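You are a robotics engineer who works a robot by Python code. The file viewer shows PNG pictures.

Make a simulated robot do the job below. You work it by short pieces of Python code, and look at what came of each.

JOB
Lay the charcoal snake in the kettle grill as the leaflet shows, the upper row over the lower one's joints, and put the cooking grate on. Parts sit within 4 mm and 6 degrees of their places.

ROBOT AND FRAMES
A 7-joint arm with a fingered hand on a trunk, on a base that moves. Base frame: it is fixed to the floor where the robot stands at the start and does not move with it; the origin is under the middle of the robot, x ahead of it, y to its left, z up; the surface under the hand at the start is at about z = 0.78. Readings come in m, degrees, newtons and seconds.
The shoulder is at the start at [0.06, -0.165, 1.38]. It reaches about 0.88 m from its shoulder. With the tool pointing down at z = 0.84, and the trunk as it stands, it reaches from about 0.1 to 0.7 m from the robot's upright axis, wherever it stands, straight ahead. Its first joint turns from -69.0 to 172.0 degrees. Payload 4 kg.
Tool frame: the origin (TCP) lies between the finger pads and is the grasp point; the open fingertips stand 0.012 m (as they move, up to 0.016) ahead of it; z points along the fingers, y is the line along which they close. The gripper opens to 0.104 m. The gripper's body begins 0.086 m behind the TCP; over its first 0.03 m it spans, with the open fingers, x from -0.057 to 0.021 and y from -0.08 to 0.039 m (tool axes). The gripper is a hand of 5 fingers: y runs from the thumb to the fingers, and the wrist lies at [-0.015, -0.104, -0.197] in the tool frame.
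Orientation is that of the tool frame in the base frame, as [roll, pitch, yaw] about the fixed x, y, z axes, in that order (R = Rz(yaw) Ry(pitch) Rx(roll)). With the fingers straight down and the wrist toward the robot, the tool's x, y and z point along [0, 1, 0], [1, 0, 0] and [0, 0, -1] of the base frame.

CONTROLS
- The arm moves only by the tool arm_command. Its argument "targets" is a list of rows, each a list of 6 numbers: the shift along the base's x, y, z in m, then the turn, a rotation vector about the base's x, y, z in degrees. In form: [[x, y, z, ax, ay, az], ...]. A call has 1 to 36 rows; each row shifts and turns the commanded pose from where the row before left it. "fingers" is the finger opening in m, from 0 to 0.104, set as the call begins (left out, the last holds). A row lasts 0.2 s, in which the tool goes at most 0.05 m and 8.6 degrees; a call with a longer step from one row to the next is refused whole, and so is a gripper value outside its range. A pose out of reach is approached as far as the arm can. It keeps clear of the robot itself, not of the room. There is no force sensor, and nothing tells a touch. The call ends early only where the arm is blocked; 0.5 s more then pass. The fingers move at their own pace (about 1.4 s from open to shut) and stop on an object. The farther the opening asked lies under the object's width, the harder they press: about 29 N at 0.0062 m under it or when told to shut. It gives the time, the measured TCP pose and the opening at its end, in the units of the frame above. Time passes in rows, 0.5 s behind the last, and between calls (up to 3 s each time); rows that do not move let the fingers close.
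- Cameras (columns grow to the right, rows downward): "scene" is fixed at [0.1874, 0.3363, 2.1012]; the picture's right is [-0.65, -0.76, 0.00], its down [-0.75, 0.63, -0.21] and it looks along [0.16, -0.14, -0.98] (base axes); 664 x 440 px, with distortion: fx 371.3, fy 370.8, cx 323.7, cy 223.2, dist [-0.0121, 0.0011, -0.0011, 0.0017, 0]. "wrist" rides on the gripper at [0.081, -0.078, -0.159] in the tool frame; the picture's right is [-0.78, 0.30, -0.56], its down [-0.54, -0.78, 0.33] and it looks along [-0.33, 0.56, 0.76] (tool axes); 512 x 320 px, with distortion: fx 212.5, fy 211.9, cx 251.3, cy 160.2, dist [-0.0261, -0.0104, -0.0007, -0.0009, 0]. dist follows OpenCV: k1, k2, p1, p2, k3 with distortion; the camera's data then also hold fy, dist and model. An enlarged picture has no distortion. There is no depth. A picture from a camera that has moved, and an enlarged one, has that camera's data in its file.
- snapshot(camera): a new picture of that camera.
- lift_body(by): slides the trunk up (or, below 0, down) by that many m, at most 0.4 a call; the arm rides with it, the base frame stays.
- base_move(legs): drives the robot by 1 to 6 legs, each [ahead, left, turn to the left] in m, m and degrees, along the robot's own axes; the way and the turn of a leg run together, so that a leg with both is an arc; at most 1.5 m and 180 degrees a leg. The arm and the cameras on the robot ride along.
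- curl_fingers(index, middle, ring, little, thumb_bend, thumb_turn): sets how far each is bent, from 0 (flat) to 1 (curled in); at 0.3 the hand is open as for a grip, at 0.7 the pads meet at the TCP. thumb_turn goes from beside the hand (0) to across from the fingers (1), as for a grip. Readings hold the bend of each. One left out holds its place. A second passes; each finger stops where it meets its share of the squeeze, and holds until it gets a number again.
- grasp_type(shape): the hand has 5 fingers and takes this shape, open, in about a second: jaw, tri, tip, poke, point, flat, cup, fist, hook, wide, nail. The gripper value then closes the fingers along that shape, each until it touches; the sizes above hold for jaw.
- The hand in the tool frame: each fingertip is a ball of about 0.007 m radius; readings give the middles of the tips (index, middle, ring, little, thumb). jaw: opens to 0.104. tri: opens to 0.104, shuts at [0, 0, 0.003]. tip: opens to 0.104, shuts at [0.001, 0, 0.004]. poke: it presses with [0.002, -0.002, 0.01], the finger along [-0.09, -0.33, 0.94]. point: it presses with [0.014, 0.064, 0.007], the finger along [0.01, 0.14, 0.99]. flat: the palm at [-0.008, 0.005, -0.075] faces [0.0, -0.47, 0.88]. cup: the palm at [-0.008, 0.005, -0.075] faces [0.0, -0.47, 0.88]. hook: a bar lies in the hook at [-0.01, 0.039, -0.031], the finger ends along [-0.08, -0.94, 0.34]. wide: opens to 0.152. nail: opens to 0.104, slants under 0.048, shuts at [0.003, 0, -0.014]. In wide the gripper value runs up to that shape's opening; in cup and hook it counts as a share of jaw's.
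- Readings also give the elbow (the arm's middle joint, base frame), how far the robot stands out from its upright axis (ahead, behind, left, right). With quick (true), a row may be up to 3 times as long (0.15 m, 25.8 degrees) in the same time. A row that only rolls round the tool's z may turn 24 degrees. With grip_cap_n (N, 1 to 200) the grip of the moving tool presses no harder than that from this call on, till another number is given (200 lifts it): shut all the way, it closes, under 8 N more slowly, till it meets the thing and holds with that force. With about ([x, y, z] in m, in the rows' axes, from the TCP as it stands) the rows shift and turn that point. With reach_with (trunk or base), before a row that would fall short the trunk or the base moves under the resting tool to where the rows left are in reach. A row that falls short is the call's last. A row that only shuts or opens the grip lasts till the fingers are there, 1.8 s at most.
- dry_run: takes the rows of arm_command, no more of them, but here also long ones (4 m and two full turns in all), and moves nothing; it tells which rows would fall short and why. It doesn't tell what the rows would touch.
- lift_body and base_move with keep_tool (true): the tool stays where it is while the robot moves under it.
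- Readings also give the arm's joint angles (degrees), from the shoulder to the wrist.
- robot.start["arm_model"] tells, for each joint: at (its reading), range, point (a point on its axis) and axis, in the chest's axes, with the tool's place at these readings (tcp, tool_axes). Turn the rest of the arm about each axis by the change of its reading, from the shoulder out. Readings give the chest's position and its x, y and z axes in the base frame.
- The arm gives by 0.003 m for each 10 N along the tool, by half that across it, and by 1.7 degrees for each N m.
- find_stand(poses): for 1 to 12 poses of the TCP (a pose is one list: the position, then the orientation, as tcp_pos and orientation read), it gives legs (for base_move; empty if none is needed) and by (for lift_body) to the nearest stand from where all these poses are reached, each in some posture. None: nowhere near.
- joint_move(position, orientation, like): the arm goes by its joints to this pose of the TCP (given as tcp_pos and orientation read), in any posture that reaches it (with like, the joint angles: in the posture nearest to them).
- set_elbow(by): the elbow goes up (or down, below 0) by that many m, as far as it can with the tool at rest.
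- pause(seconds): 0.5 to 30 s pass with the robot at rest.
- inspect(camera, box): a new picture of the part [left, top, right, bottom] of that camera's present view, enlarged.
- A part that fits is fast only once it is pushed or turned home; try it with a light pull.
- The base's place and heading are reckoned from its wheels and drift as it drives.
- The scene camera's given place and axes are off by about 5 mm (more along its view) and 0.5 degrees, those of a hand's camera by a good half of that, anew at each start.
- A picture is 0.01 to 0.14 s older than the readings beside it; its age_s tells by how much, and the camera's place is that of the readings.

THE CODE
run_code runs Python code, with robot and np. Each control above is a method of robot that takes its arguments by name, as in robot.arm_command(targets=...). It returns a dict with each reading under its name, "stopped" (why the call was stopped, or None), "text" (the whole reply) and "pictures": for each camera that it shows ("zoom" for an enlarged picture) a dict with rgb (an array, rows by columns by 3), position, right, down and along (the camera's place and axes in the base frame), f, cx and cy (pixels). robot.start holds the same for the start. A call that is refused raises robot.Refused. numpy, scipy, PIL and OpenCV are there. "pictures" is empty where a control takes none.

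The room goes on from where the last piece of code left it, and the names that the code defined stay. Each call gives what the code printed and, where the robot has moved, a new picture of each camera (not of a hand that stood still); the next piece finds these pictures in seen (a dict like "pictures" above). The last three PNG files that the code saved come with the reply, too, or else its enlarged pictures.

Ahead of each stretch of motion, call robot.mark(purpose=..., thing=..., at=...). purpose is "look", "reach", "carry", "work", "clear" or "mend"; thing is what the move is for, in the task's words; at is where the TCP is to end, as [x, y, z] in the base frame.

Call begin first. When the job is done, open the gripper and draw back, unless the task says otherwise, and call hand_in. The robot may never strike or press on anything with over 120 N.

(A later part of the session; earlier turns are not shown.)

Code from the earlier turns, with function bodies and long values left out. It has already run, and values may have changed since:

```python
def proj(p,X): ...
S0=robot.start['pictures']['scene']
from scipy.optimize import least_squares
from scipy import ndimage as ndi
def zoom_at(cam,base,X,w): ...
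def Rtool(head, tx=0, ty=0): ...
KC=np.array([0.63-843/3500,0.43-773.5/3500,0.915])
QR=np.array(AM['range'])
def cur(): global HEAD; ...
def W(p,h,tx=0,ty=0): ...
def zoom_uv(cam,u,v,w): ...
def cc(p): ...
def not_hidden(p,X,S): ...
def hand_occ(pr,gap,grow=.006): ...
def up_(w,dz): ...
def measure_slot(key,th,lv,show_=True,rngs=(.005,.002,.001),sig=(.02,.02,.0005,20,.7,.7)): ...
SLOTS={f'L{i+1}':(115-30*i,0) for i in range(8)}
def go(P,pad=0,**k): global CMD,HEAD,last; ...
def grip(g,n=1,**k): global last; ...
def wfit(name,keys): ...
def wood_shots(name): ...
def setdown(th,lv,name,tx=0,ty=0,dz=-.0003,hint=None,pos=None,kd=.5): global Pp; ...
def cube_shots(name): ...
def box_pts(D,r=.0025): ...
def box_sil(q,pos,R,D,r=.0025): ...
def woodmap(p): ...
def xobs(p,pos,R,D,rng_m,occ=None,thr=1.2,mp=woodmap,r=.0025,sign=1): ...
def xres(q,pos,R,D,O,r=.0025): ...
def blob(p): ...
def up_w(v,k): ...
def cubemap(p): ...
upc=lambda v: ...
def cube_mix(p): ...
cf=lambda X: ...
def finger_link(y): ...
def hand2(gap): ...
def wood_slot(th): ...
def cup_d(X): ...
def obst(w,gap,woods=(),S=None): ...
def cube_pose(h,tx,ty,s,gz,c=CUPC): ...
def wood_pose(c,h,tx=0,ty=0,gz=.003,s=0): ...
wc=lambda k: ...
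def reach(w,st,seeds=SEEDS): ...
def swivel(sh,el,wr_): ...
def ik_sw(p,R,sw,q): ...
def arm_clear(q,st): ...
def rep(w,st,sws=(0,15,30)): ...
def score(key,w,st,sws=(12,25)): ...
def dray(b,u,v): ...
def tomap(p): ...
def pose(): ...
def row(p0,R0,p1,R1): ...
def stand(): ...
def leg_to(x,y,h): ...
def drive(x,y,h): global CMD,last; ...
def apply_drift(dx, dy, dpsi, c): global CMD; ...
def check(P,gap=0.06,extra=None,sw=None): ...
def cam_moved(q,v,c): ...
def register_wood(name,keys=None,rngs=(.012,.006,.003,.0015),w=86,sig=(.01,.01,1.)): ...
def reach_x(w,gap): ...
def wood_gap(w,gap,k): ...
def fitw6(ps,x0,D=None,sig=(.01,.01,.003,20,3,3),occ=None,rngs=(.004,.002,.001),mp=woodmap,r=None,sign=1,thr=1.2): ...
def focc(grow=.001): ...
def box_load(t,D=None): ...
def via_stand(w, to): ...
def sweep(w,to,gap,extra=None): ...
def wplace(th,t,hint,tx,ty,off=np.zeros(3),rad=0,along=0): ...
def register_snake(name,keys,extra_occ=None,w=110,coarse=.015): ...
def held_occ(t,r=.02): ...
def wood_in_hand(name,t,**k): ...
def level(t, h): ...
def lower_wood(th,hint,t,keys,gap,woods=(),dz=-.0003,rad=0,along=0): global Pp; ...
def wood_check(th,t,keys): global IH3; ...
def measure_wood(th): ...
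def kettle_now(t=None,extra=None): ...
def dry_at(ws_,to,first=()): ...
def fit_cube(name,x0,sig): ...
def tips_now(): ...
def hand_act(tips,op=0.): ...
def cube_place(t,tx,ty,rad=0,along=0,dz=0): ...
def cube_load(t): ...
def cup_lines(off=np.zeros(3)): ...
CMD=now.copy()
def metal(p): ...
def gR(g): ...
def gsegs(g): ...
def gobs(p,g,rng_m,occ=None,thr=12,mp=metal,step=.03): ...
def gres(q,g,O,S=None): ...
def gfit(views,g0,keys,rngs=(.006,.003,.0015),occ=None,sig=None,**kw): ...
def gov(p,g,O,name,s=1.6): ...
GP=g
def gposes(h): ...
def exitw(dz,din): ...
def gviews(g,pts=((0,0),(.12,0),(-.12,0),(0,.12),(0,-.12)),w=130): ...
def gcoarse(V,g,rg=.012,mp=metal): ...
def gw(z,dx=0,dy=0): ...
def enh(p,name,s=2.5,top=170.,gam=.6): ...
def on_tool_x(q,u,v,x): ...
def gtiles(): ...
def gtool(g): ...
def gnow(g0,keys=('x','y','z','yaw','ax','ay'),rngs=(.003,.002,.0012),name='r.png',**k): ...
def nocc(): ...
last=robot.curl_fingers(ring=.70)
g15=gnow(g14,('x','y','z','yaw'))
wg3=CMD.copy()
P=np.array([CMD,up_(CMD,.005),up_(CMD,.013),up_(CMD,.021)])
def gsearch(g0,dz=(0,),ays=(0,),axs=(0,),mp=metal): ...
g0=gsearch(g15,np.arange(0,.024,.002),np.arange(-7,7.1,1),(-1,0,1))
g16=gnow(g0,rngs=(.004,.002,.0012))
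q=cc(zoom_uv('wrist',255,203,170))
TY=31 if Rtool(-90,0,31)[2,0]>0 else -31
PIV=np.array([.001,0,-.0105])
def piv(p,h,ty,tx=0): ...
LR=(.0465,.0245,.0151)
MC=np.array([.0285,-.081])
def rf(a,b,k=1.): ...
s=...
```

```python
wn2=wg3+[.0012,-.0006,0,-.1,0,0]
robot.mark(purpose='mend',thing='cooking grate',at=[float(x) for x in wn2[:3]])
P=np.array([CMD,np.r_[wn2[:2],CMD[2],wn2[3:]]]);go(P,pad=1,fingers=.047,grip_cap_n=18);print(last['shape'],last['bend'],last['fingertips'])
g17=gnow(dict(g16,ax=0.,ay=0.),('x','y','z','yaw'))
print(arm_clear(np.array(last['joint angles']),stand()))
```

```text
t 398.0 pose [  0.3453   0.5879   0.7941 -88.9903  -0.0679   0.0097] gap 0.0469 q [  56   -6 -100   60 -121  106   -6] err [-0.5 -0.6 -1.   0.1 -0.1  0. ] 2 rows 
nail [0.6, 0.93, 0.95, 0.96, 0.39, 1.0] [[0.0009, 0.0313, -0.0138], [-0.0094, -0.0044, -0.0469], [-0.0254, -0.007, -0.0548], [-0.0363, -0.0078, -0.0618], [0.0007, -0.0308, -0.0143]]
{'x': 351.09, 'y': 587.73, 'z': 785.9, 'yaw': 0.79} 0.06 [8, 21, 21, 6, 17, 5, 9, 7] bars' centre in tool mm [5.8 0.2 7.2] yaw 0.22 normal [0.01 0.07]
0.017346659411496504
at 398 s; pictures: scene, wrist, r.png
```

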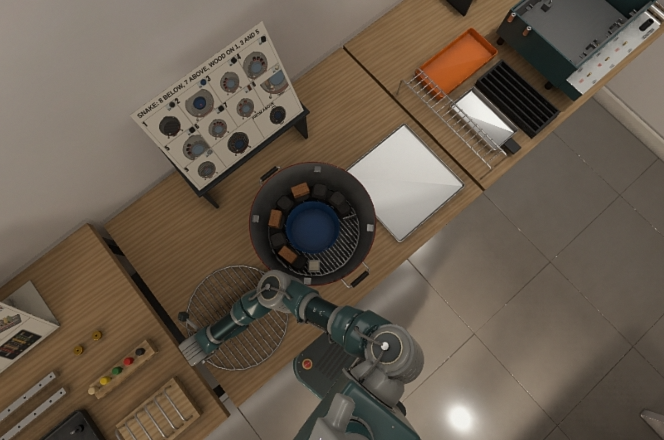

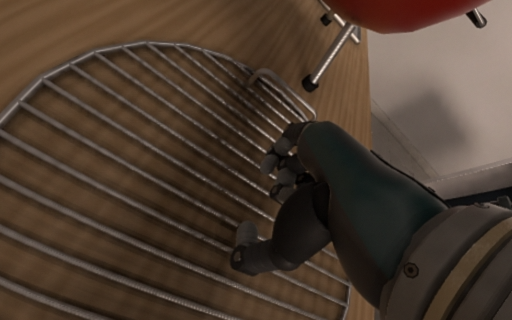

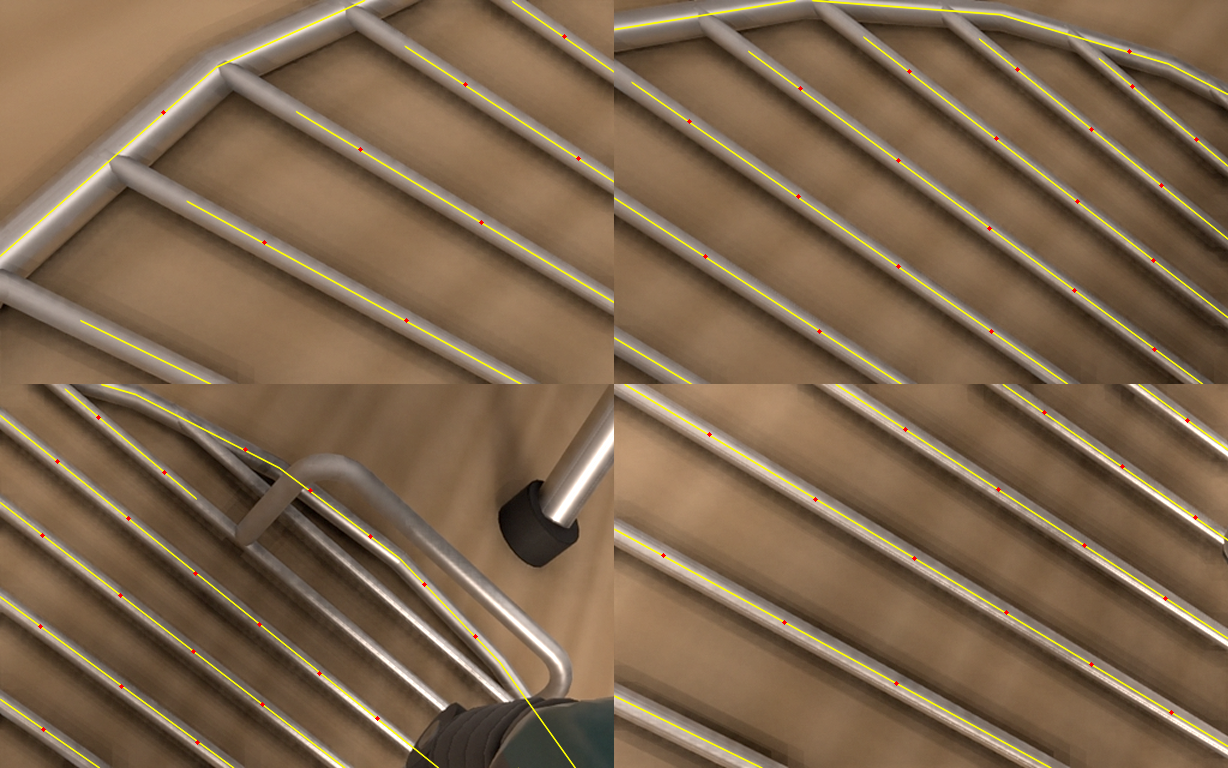

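```python
last=robot.set_elbow(by=.05)
wn3=np.r_[CMD[:2]+[.0006,0],.7741,CMD[3:]]
P=np.array([CMD]+[np.r_[wn3[:2],z,wn3[3:]] for z in (.787,.780,.776,wn3[2])]);go(P)
print(last['fingertips'],arm_clear(np.array(last['joint angles']),stand()))
g18=gnow(g17,('x','y','z','yaw'))
```

```text
t 400.2 pose [  0.3471   0.5888   0.7755 -88.9474   0.3157   0.0134] gap 0.0469 q [  61   -9 -113   55 -109   97   -4] err [0.8 0.5 1.4 0.1 0.3 0. ] 4 rows 
[[0.0009, 0.0313, -0.0138], [-0.0094, -0.0044, -0.0469], [-0.0254, -0.007, -0.0548], [-0.0366, -0.0085, -0.0621], [0.0008, -0.0313, -0.0148]] 0.04351267274415893
{'x': 351.37, 'y': 587.98, 'z': 785.7, 'yaw': 0.84} 0.09 [5, 17, 20, 4, 12, 4, 7, 6] bars' centre in tool mm [  4.2   0.9 -11.2] yaw 0.21 normal [ 0.01 -0.32]
at 400 s; pictures: scene, wrist, r.png
```

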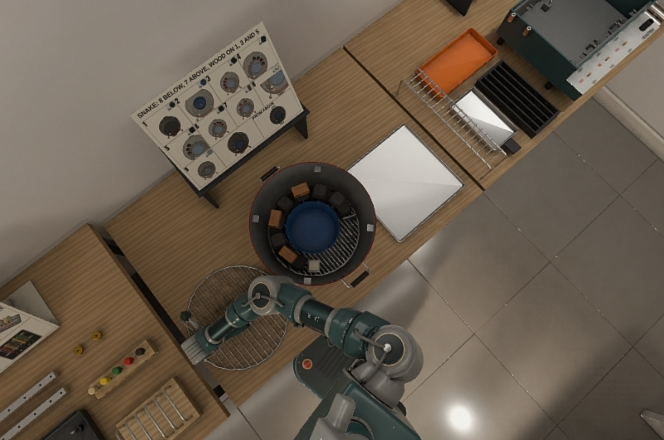

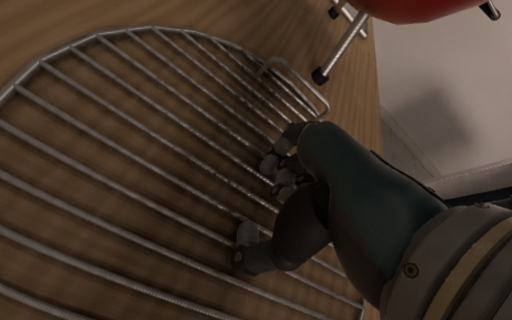

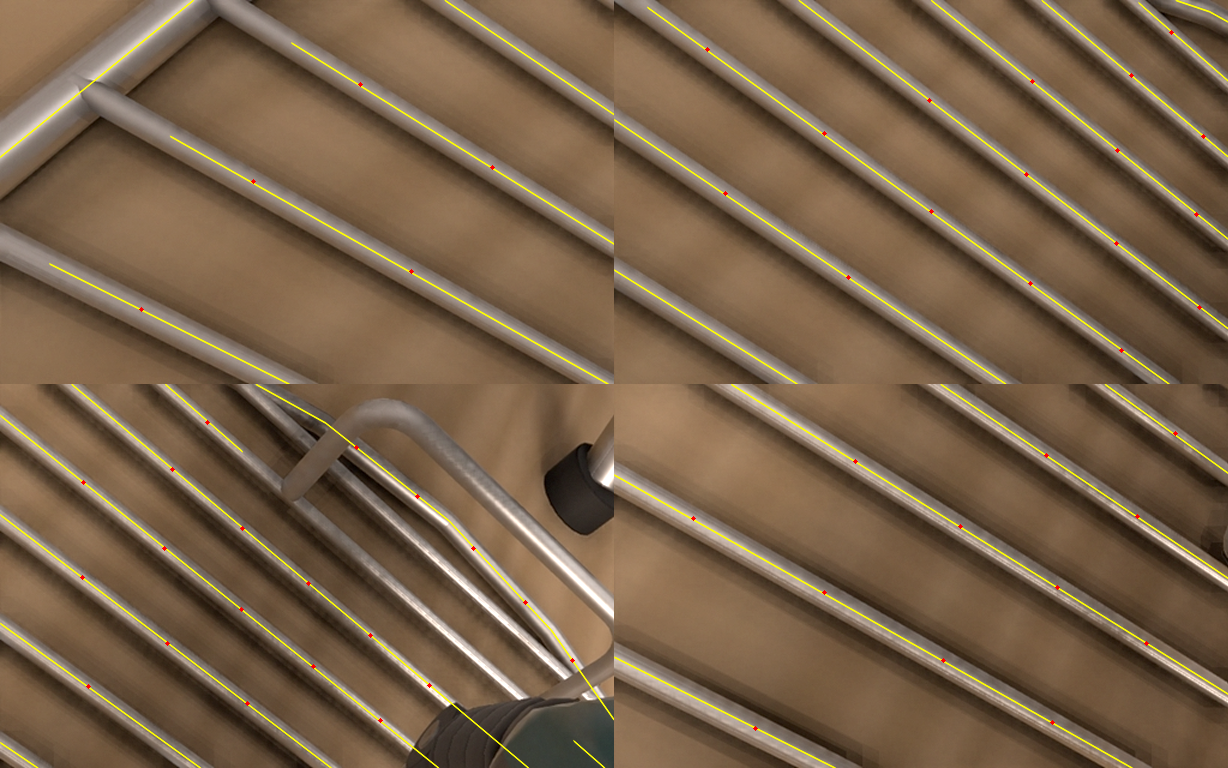

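```python
grip(0.,1,grip_cap_n=18);print(last['bend'])
robot.mark(purpose='carry',thing='cooking grate',at=[float(KC[0]-.004),float(KC[1]),1.015])
wg3=CMD.copy();P=np.array([CMD,up_(CMD,.004),up_(CMD,.012)]);go(P,pad=6);print(last['bend'],last['fingertips'])
g0=gsearch(g18,np.arange(0,.014,.002),np.arange(0,5.1,1),(0,))
g19=gnow(g0,rngs=(.004,.002,.0012))
def edge(g): print('low edge above table mm',round((g['z']-.7857)*1e3-173*np.sin(np.radians(np.hypot(g['ay'],g['ax']))),1))
edge(g19)
```

```text
t 401.3 gap 0.0424 err [0.4 0.6 1.  0.2 0.2 0. ] tips [0.0014, 0.0274, -0.0138] [-0.0088, -0.0047, -0.0513] [0.001, -0.0291, -0.015] 
[0.63, 0.95, 0.97, 0.98, 0.42, 1.0]
t 403.0 pose [  0.3469   0.5887   0.7849 -88.9939  -0.106    0.0073] gap 0.0401 q [  60   -8 -109   57 -113  100   -4] err [ 0.4  0.2 -1.5  0.1 -0.2  0. ] 8 rows 
[0.63, 1.0, 1.0, 1.0, 0.43, 1.0] [[0.0, 0.0278, -0.0121], [-0.0091, -0.0024, -0.0583], [-0.0252, -0.0056, -0.0647], [-0.0369, -0.0061, -0.07], [0.0022, -0.0276, -0.0137]]
{'x': 351.75, 'y': 587.65, 'z': 793.25, 'yaw': -0.77, 'ax': 0.5, 'ay': 2.21} 0.05 [9, 19, 20, 5, 12, 4, 7, 7] bars' centre in tool mm [ 4.8  1.1 -9.4] yaw 1.76 normal [2.21 0.65]
low edge above table mm 0.7
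at 403 s; pictures: scene, wrist, r.png
```

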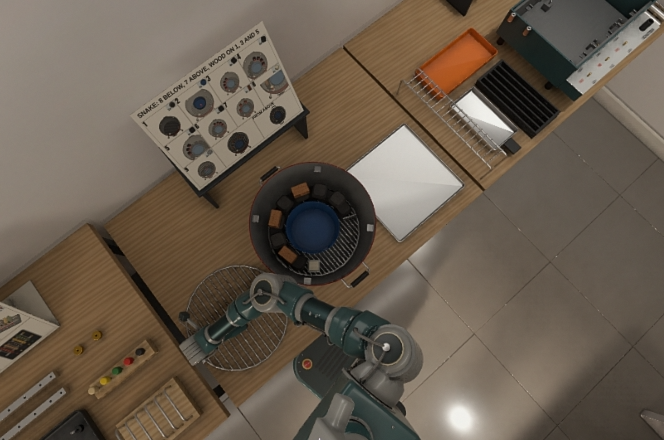

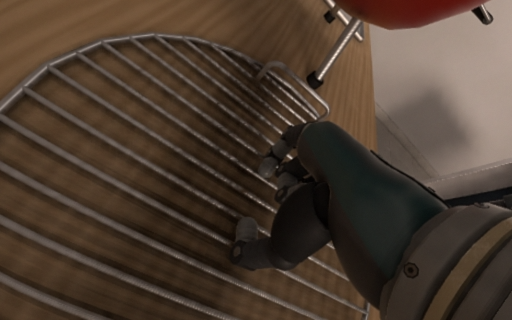

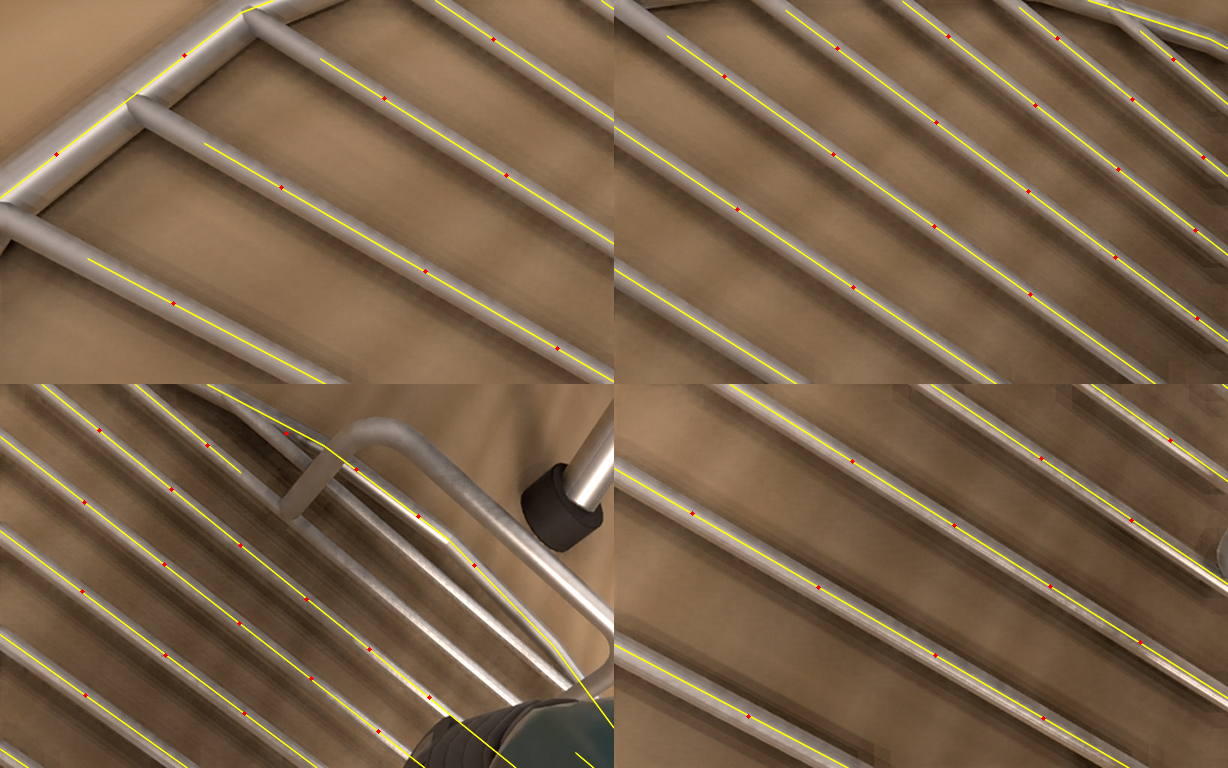

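```python
for i in range(3):
    last=robot.curl_fingers(ring=.79);f=last['fingertips'];print(last['clock'],last['finger_gap'],last['bend'],f[0],f[2],f[4])
    if last['finger_gap']<.038 or f[2][2]>-.027: break
g20=gnow(g19,rngs=(.005,.002,.0012));edge(g20)
```

```text
403.9 0.0414 [0.63, 1.0, 0.94, 1.0, 0.43, 1.0] [0.0, 0.0278, -0.0121] [-0.0248, -0.0062, -0.0534] [0.0022, -0.0276, -0.0137]
404.8 0.0414 [0.63, 1.0, 0.9, 1.0, 0.43, 1.0] [0.0, 0.0278, -0.0121] [-0.0248, -0.0089, -0.0459] [0.0022, -0.0276, -0.0137]
405.7 0.0414 [0.63, 1.0, 0.87, 1.0, 0.43, 1.0] [0.0, 0.0278, -0.0121] [-0.0255, -0.0103, -0.0385] [0.0022, -0.0276, -0.0137]
{'x': 351.85, 'y': 587.8, 'z': 793.11, 'yaw': -0.37, 'ax': 0.51, 'ay': 2.19} 0.05 [7, 19, 20, 5, 12, 4, 7, 7] bars' centre in tool mm [ 5.   1.1 -9.4] yaw 1.36 normal [2.19 0.65]
low edge above table mm 0.6
at 406 s; pictures: scene, wrist, r.png
```

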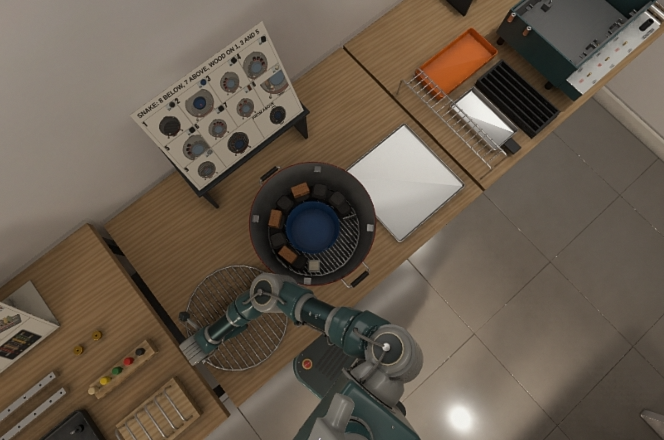

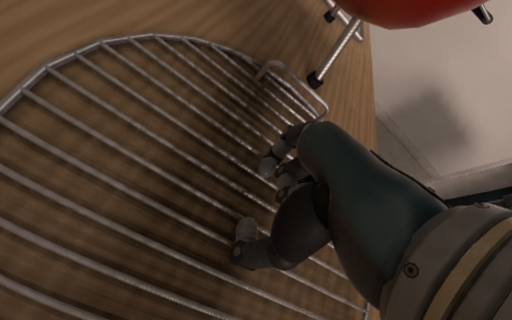

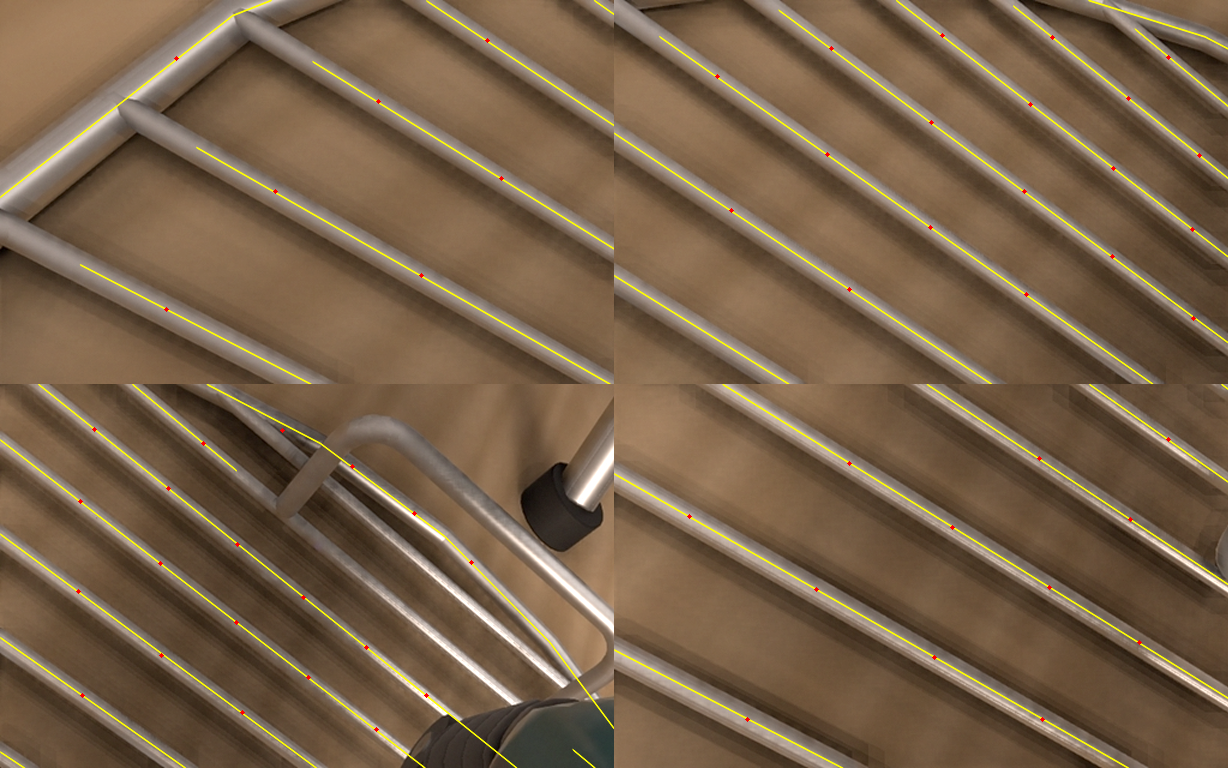

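```python
for n in (.68,.75):
    last=robot.curl_fingers(ring=n);f=last['fingertips'];print(last['clock'],last['finger_gap'],last['bend'],f[0],f[2],f[4])
    if last['finger_gap']<.038 or f[2][2]>-.022: break
g20=gnow(g20,rngs=(.005,.002,.0012));edge(g20)
```

```text
406.6 0.0414 [0.63, 1.0, 0.8, 1.0, 0.43, 1.0] [0.0, 0.0278, -0.0121] [-0.0265, -0.004, -0.025] [0.0022, -0.0276, -0.0137]
407.5 0.0414 [0.63, 1.0, 0.8, 1.0, 0.43, 1.0] [0.0, 0.0278, -0.0121] [-0.0246, -0.0093, -0.0204] [0.0022, -0.0276, -0.0137]
{'x': 352.37, 'y': 587.81, 'z': 793.1, 'yaw': -0.37, 'ax': 0.52, 'ay': 2.17} 0.06 [6, 18, 20, 4, 12, 4, 7, 7] bars' centre in tool mm [ 5.5  1.1 -9.3] yaw 1.35 normal [2.17 0.66]
low edge above table mm 0.7
at 408 s; pictures: scene, wrist, r.png
```

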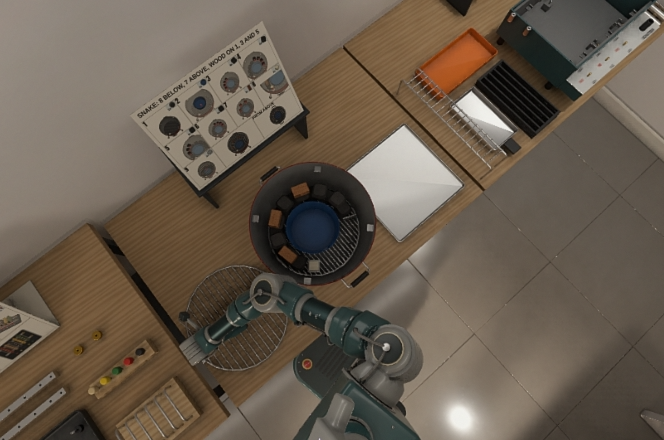

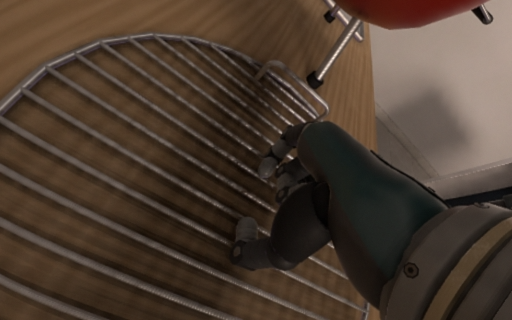

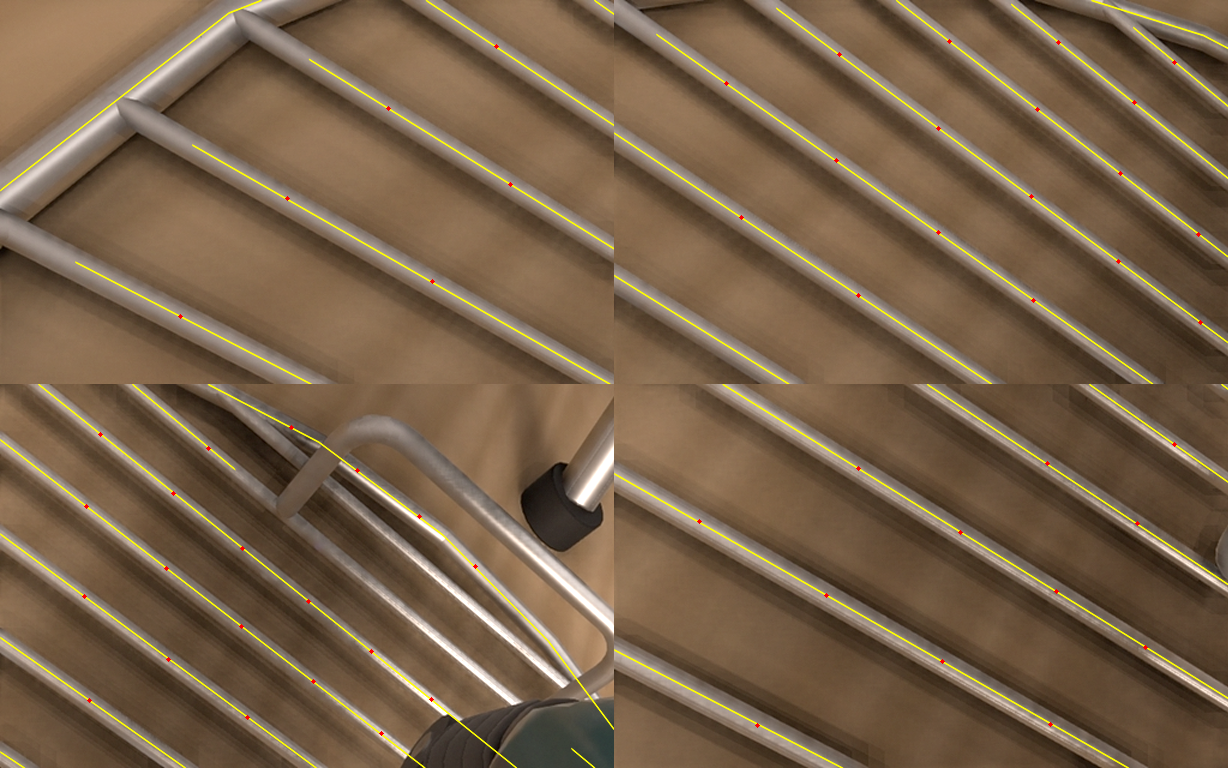

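```python
last=robot.curl_fingers(ring=.785);f=last['fingertips'];print(last['clock'],last['finger_gap'],last['bend'],f[0],f[2],f[4])
P=np.array([CMD,up_(CMD,.005),up_(CMD,.012),up_(CMD,.019),up_(CMD,.024)]);go(P);print(last['bend'],last['fingertips'])
g0=gsearch(g20,np.r_[-.007,np.arange(.018,.028,.002)],np.arange(-8,11.1,1),(0,1));print(g0['z'],g0['ay'])
g21=gnow(g0,rngs=(.004,.002,.0012));edge(g21)
```

```text
408.4 0.0414 [0.63, 1.0, 0.78, 1.0, 0.43, 1.0] [0.0, 0.0278, -0.0121] [-0.0251, -0.0089, -0.0162] [0.0022, -0.0276, -0.0137]
t 409.7 pose [  0.3465   0.5877   0.8109 -89.0208  -0.1015   0.0782] gap 0.0162 q [  58   -5 -100   63 -119  108   -5] err [-0.1 -0.8  0.8  0.  -0.1  0.1] 4 rows 
[0.73, 1.0, 0.78, 1.0, 0.54, 1.0] [[0.003, 0.0167, -0.0165], [-0.0084, -0.0026, -0.0589], [-0.0246, -0.0082, -0.015], [-0.0367, -0.0054, -0.071], [0.0022, -0.0139, -0.0193]]
0.7861012388756986 -5.0
{'x': 350.34, 'y': 577.95, 'z': 785.02, 'yaw': -0.21, 'ax': -0.06, 'ay': -0.1} 0.06 [8, 27, 22, 7, 19, 7, 11, 15] bars' centre in tool mm [ 3.6  9.7 24.9] yaw 1.19 normal [-0.03  0.04]
low edge above table mm -1.0
at 410 s; pictures: scene, wrist, r.png
```

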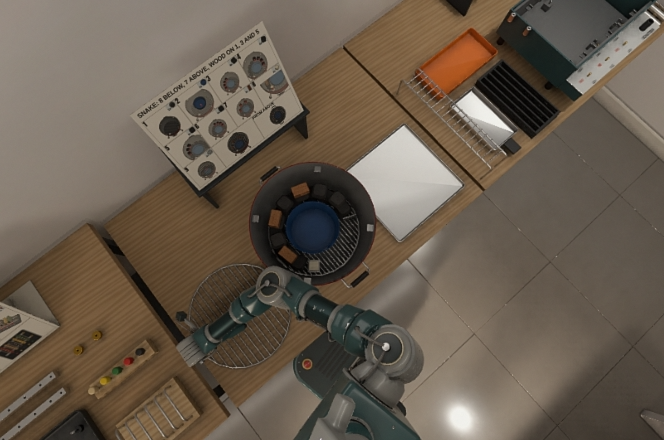

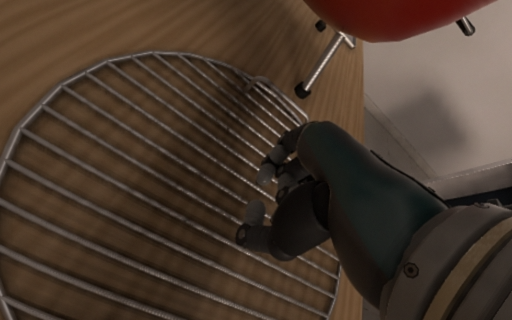

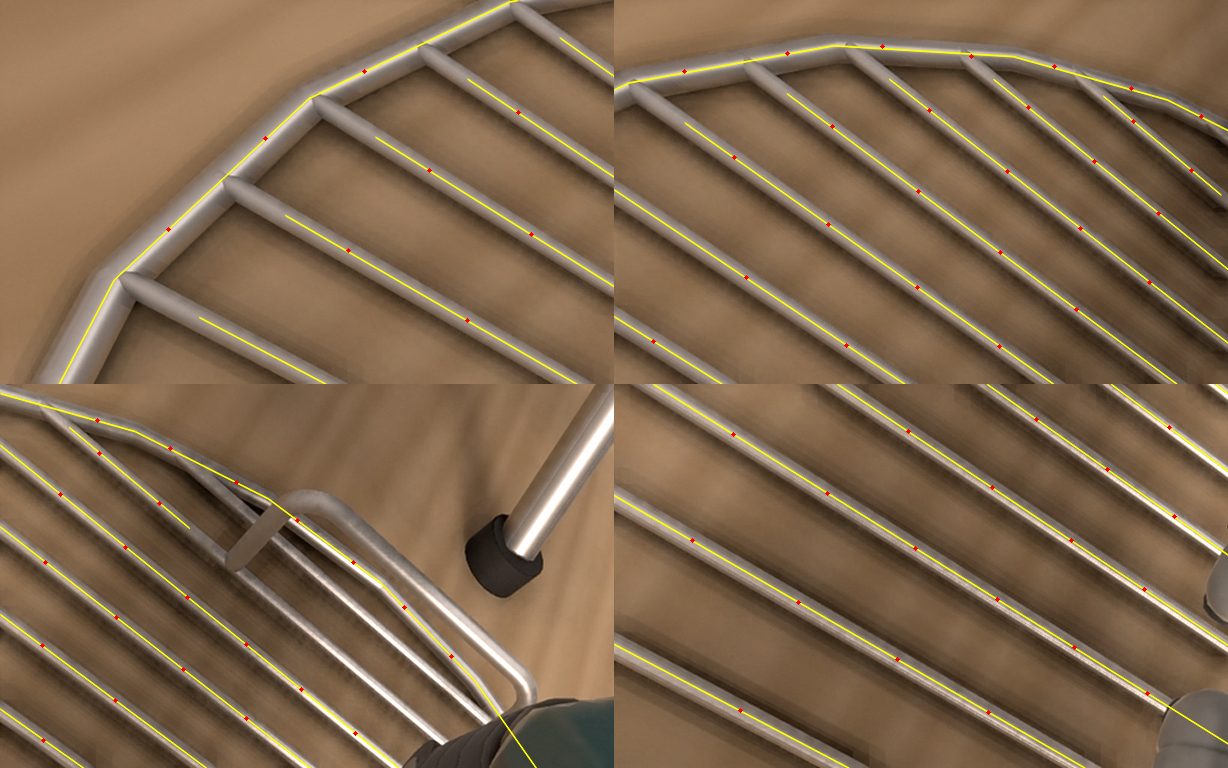

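```python
zs=zoom_at('scene',S0,np.array([.35,.578,.785]),180)
gs,m,OO=gfit([zs],dict(g21,z=GP['z'],ax=0.,ay=0.),('x','y','yaw'),(.004,.002,.0015));print({k:round(float(gs[k]),4) for k in('x','y','yaw')},m,len(OO[0]))
gov(zs,gs,OO[0],'a.png',1.6)
g22=gnow(dict(g21,ax=0.,ay=0.),('x','y','z','yaw'));print(cur(),CMD)
for k in ('U4','U7'): measure_slot(k,*SLOTS[k],show_=False)
print(last['shape'],last['joint angles'],arm_clear(np.array(last['joint angles']),stand()))
```

```text
{'x': 0.3506, 'y': 0.578, 'yaw': -0.2781} 0.07 108
{'x': 350.38, 'y': 578.01, 'z': 785.24, 'yaw': -0.25} 0.06 [8, 26, 22, 7, 19, 7, 11, 15] bars' centre in tool mm [ 3.7  9.7 24.7] yaw 1.22 normal [0.08 0.1 ]
[  0.3465   0.5877   0.8109 -89.0208  -0.1015   0.0782] [  0.3465   0.5883   0.8102 -89.0366  -0.0009   0.012 ]
U4 radial 1.0 along(+ = toward the start) -0.0 z -0.4 yaw -0.8 tilt 0.2,0.2 res 0.09 n 60,59
U7 radial 0.6 along(+ = toward the start) -0.8 z -0.1 yaw -1.8 tilt 0.9,0.1 res 0.08 n 40,60
fingers [58.3, -4.9, -99.9, 62.7, -119.4, 107.6, -4.6] 0.02410168181997431
at 410 s; pictures: a.png, r.png
```

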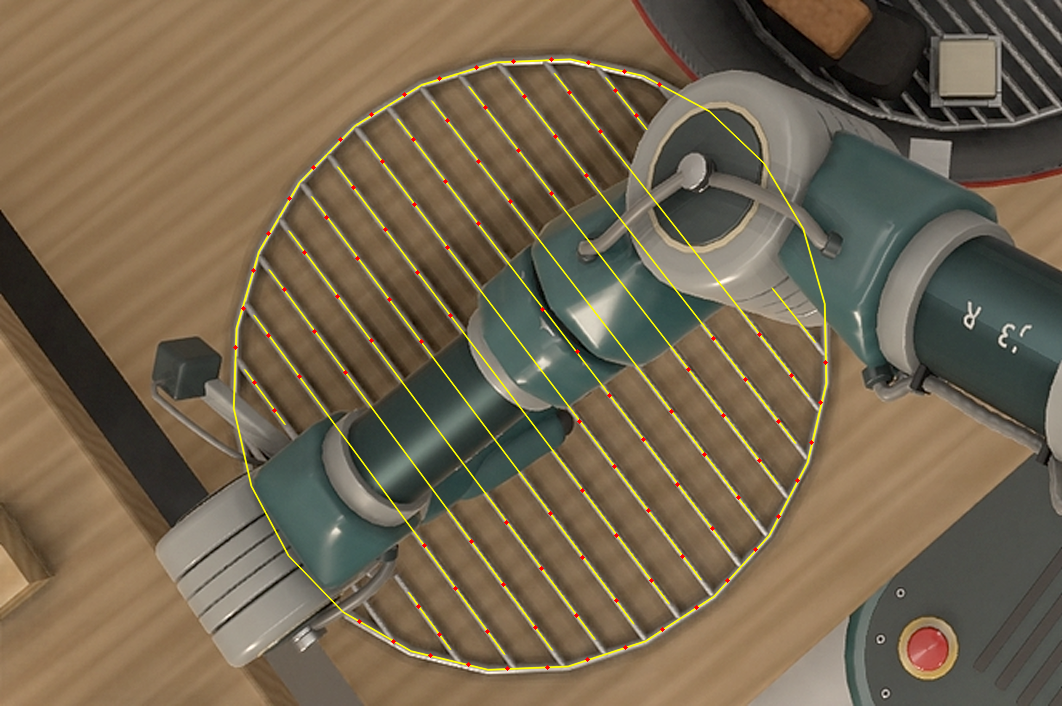

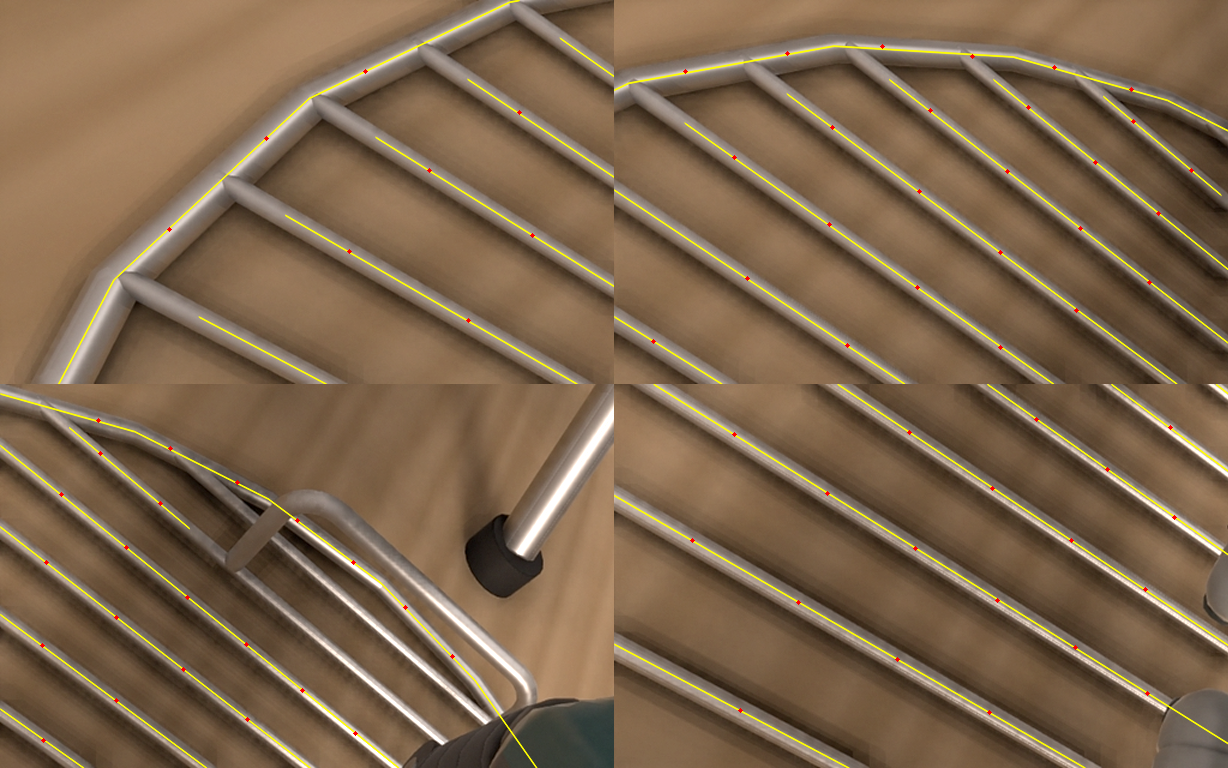

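```python
wn4=np.r_[CMD[:2]+[-.0003,-.0097],.7741,CMD[3]-1.0,0,0]
robot.mark(purpose='mend',thing='cooking grate',at=[float(x) for x in wn4[:3]])
last=robot.set_elbow(by=.07)
P=np.array([CMD,np.r_[(CMD[:2]+wn4[:2])/2,.808,wn4[3:]]]+[np.r_[wn4[:2],z,wn4[3:]] for z in (.800,.788,.779,wn4[2])]);go(P,fingers=.047)
print(last['shape'],last['fingertips'],arm_clear(np.array(last['joint angles']),stand()))
g23=gnow(g22,('x','y','z','yaw'))
```

```text
t 412.2 pose [  0.346    0.5781   0.7751 -89.9777   0.1479   0.0048] gap 0.0468 q [  64   -9 -118   57 -103   94   -2] err [-0.3 -0.5  1.   0.1  0.1  0. ] 5 rows 
nail [[0.0014, 0.0313, -0.0138], [-0.0095, -0.0045, -0.047], [-0.0251, -0.0074, -0.0551], [-0.0364, -0.0074, -0.0623], [0.0004, -0.0304, -0.0151]] 0.05113591202103203
{'x': 344.46, 'y': 578.33, 'z': 785.3, 'yaw': -0.21} 0.11 [5, 17, 19, 4, 11, 4, 6, 6] bars' centre in tool mm [ -1.5  -0.3 -11.2] yaw 0.23 normal [ 0.   -0.15]
at 412 s; pictures: scene, wrist, r.png
```

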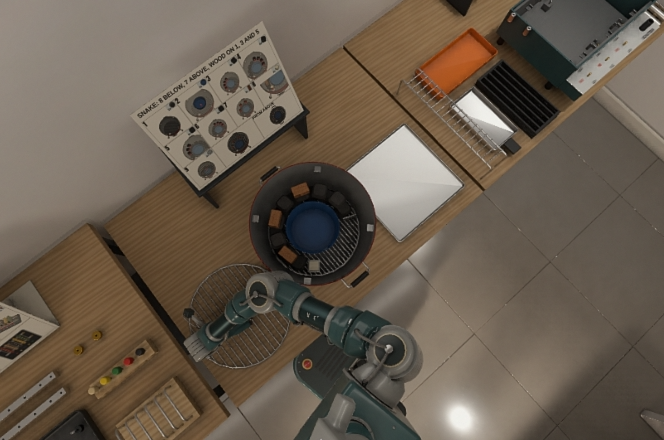

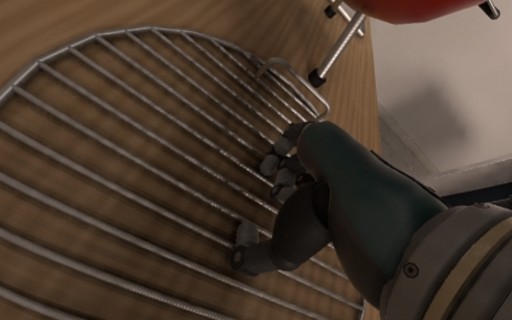

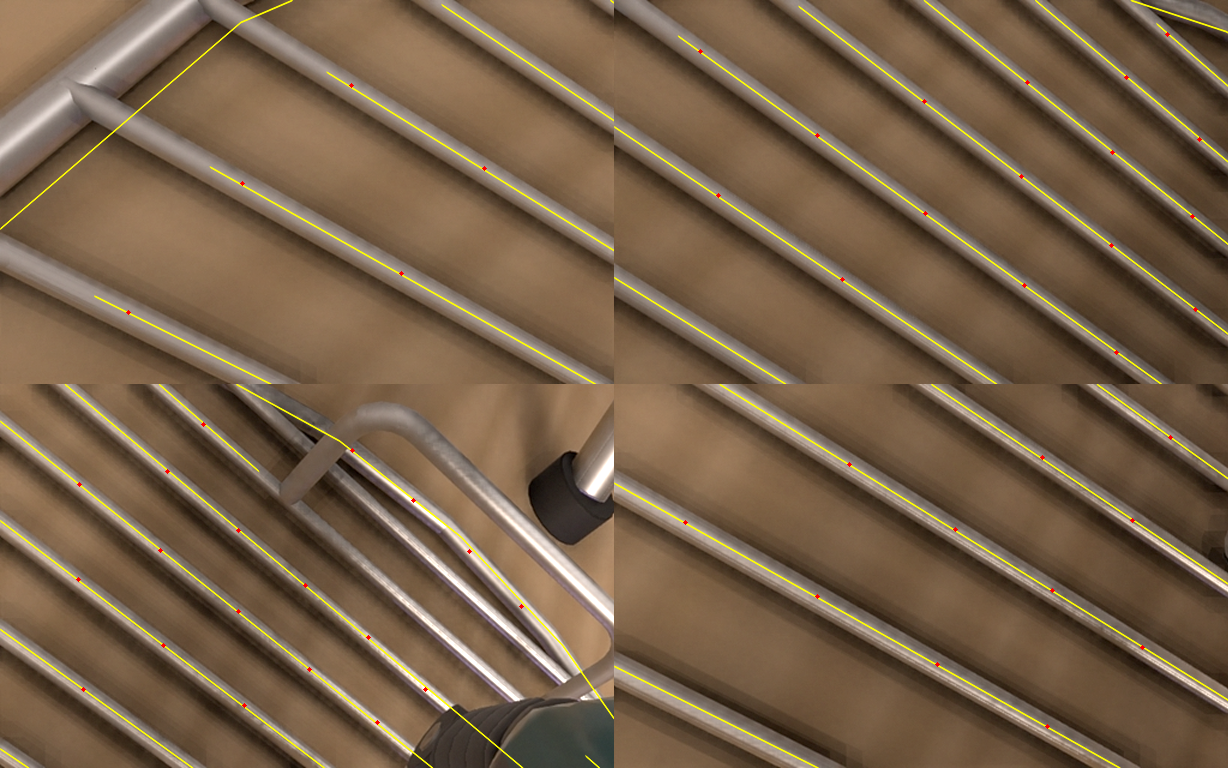

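```python
def gtiles():
    return [zoom_uv('wrist',u,v,130) for u,v in ((65,85),(150,60),(260,95),(65,195),(195,175),(75,275),(200,270),(315,275),(170,110),(320,215))]
g23=dict(g23,x=.3505)
grip(0.,1,grip_cap_n=18)
robot.mark(purpose='carry',thing='cooking grate',at=[float(KC[0]-.004),float(KC[1]),1.015])
wg4=CMD.copy();P=np.array([up_(CMD,d*1e-3) for d in (0,4,11,14,17,21,25,28,29)]);go(P);print(last['bend'],last['fingertips'])
g0=gsearch(g23,np.r_[0,np.arange(.02,.028,.002)],np.r_[0,np.arange(5,10.1,1)],(0,))
g24=gnow(g0,rngs=(.004,.002,.0012));edge(g24)
```

```text
t 413.3 gap 0.0416 err [-0.2 -0.2  0.8  0.1  0.1  0. ] tips [0.002, 0.0277, -0.0139] [-0.0086, -0.0038, -0.0513] [0.0009, -0.0297, -0.0146] 
t 415.4 pose [  0.3465   0.5783   0.803  -89.9584  -0.0733   0.0161] gap 0.0038 q [  60   -4 -103   63 -116  105   -3] err [ 0.3 -0.2 -0.3  0.1 -0.1  0. ] 8 rows 
[0.75, 0.93, 0.95, 0.96, 0.5, 1.0] [[0.0041, 0.0058, -0.0127], [-0.0094, -0.0042, -0.0468], [-0.0252, -0.0063, -0.0563], [-0.0363, -0.0079, -0.0619], [0.0018, -0.0118, -0.0144]]
{'x': 350.5, 'y': 578.34, 'z': 785.78, 'yaw': -0.12, 'ax': 0.02, 'ay': -0.12} 0.05 [8, 15, 20, 6, 16, 6, 12, 11, 20, 0] bars' centre in tool mm [ 4.  -0.  16.2] yaw 0.16 normal [-0.1  0.1]
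low edge above table mm -0.3
at 415 s; pictures: scene, wrist, r.png
```

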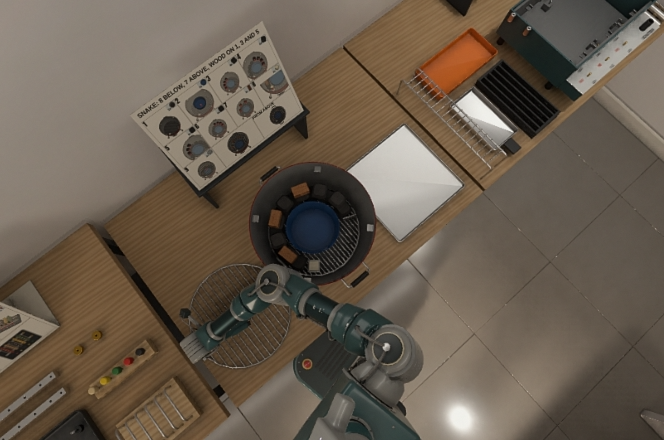

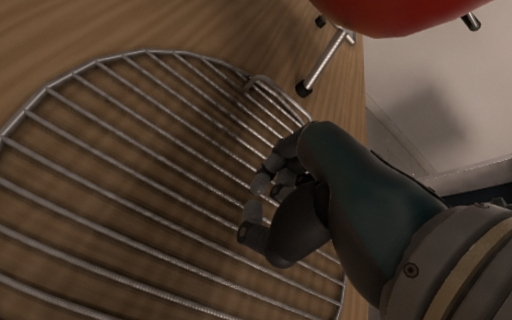

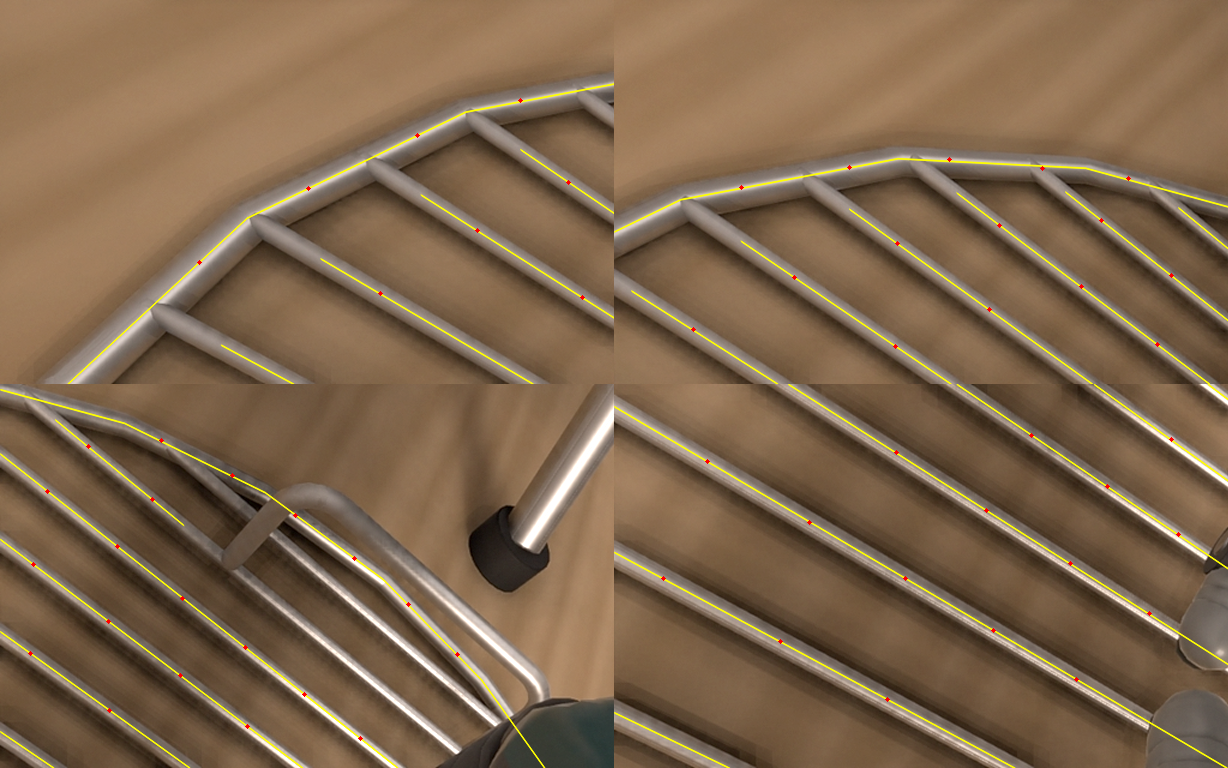

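```python
wt=np.r_[CMD[:2]+[.0040,0.],.7905,CMD[3]-.1,-.8,0]
robot.mark(purpose='mend',thing='cooking grate',at=[float(x) for x in wt[:3]])
P=np.array([CMD,np.r_[wt[:2],.812,wt[3:]]]);go(P)
last=robot.grasp_type(shape='tri')
def nocc(): return hand_occ(pose(),last['finger_gap']+.006,.005)
g25=gnow(dict(g24,ax=0.,ay=0.),('x','y','z','yaw'));print(arm_clear(np.array(last['joint angles']),stand()),last['joint angles'])
```

```text
t 416.1 pose [  0.3498   0.5777   0.8123 -89.9599  -0.7718   0.0356] gap 0.0 q [  59   -4 -101   63 -118  107   -4] err [-0.5 -0.8  0.3  0.2  0.   0. ] 1 rows 
{'x': 350.88, 'y': 577.51, 'z': 786.8, 'yaw': -0.18} 0.06 [7, 13, 18, 7, 18, 7, 9, 8, 23, 2] bars' centre in tool mm [ 1.  -0.3 24.6] yaw 0.22 normal [0.05 0.88]
0.026013231556500635 [59.0, -4.1, -101.1, 63.0, -117.8, 107.3, -3.7]
at 421 s; pictures: scene, wrist, r.png
```

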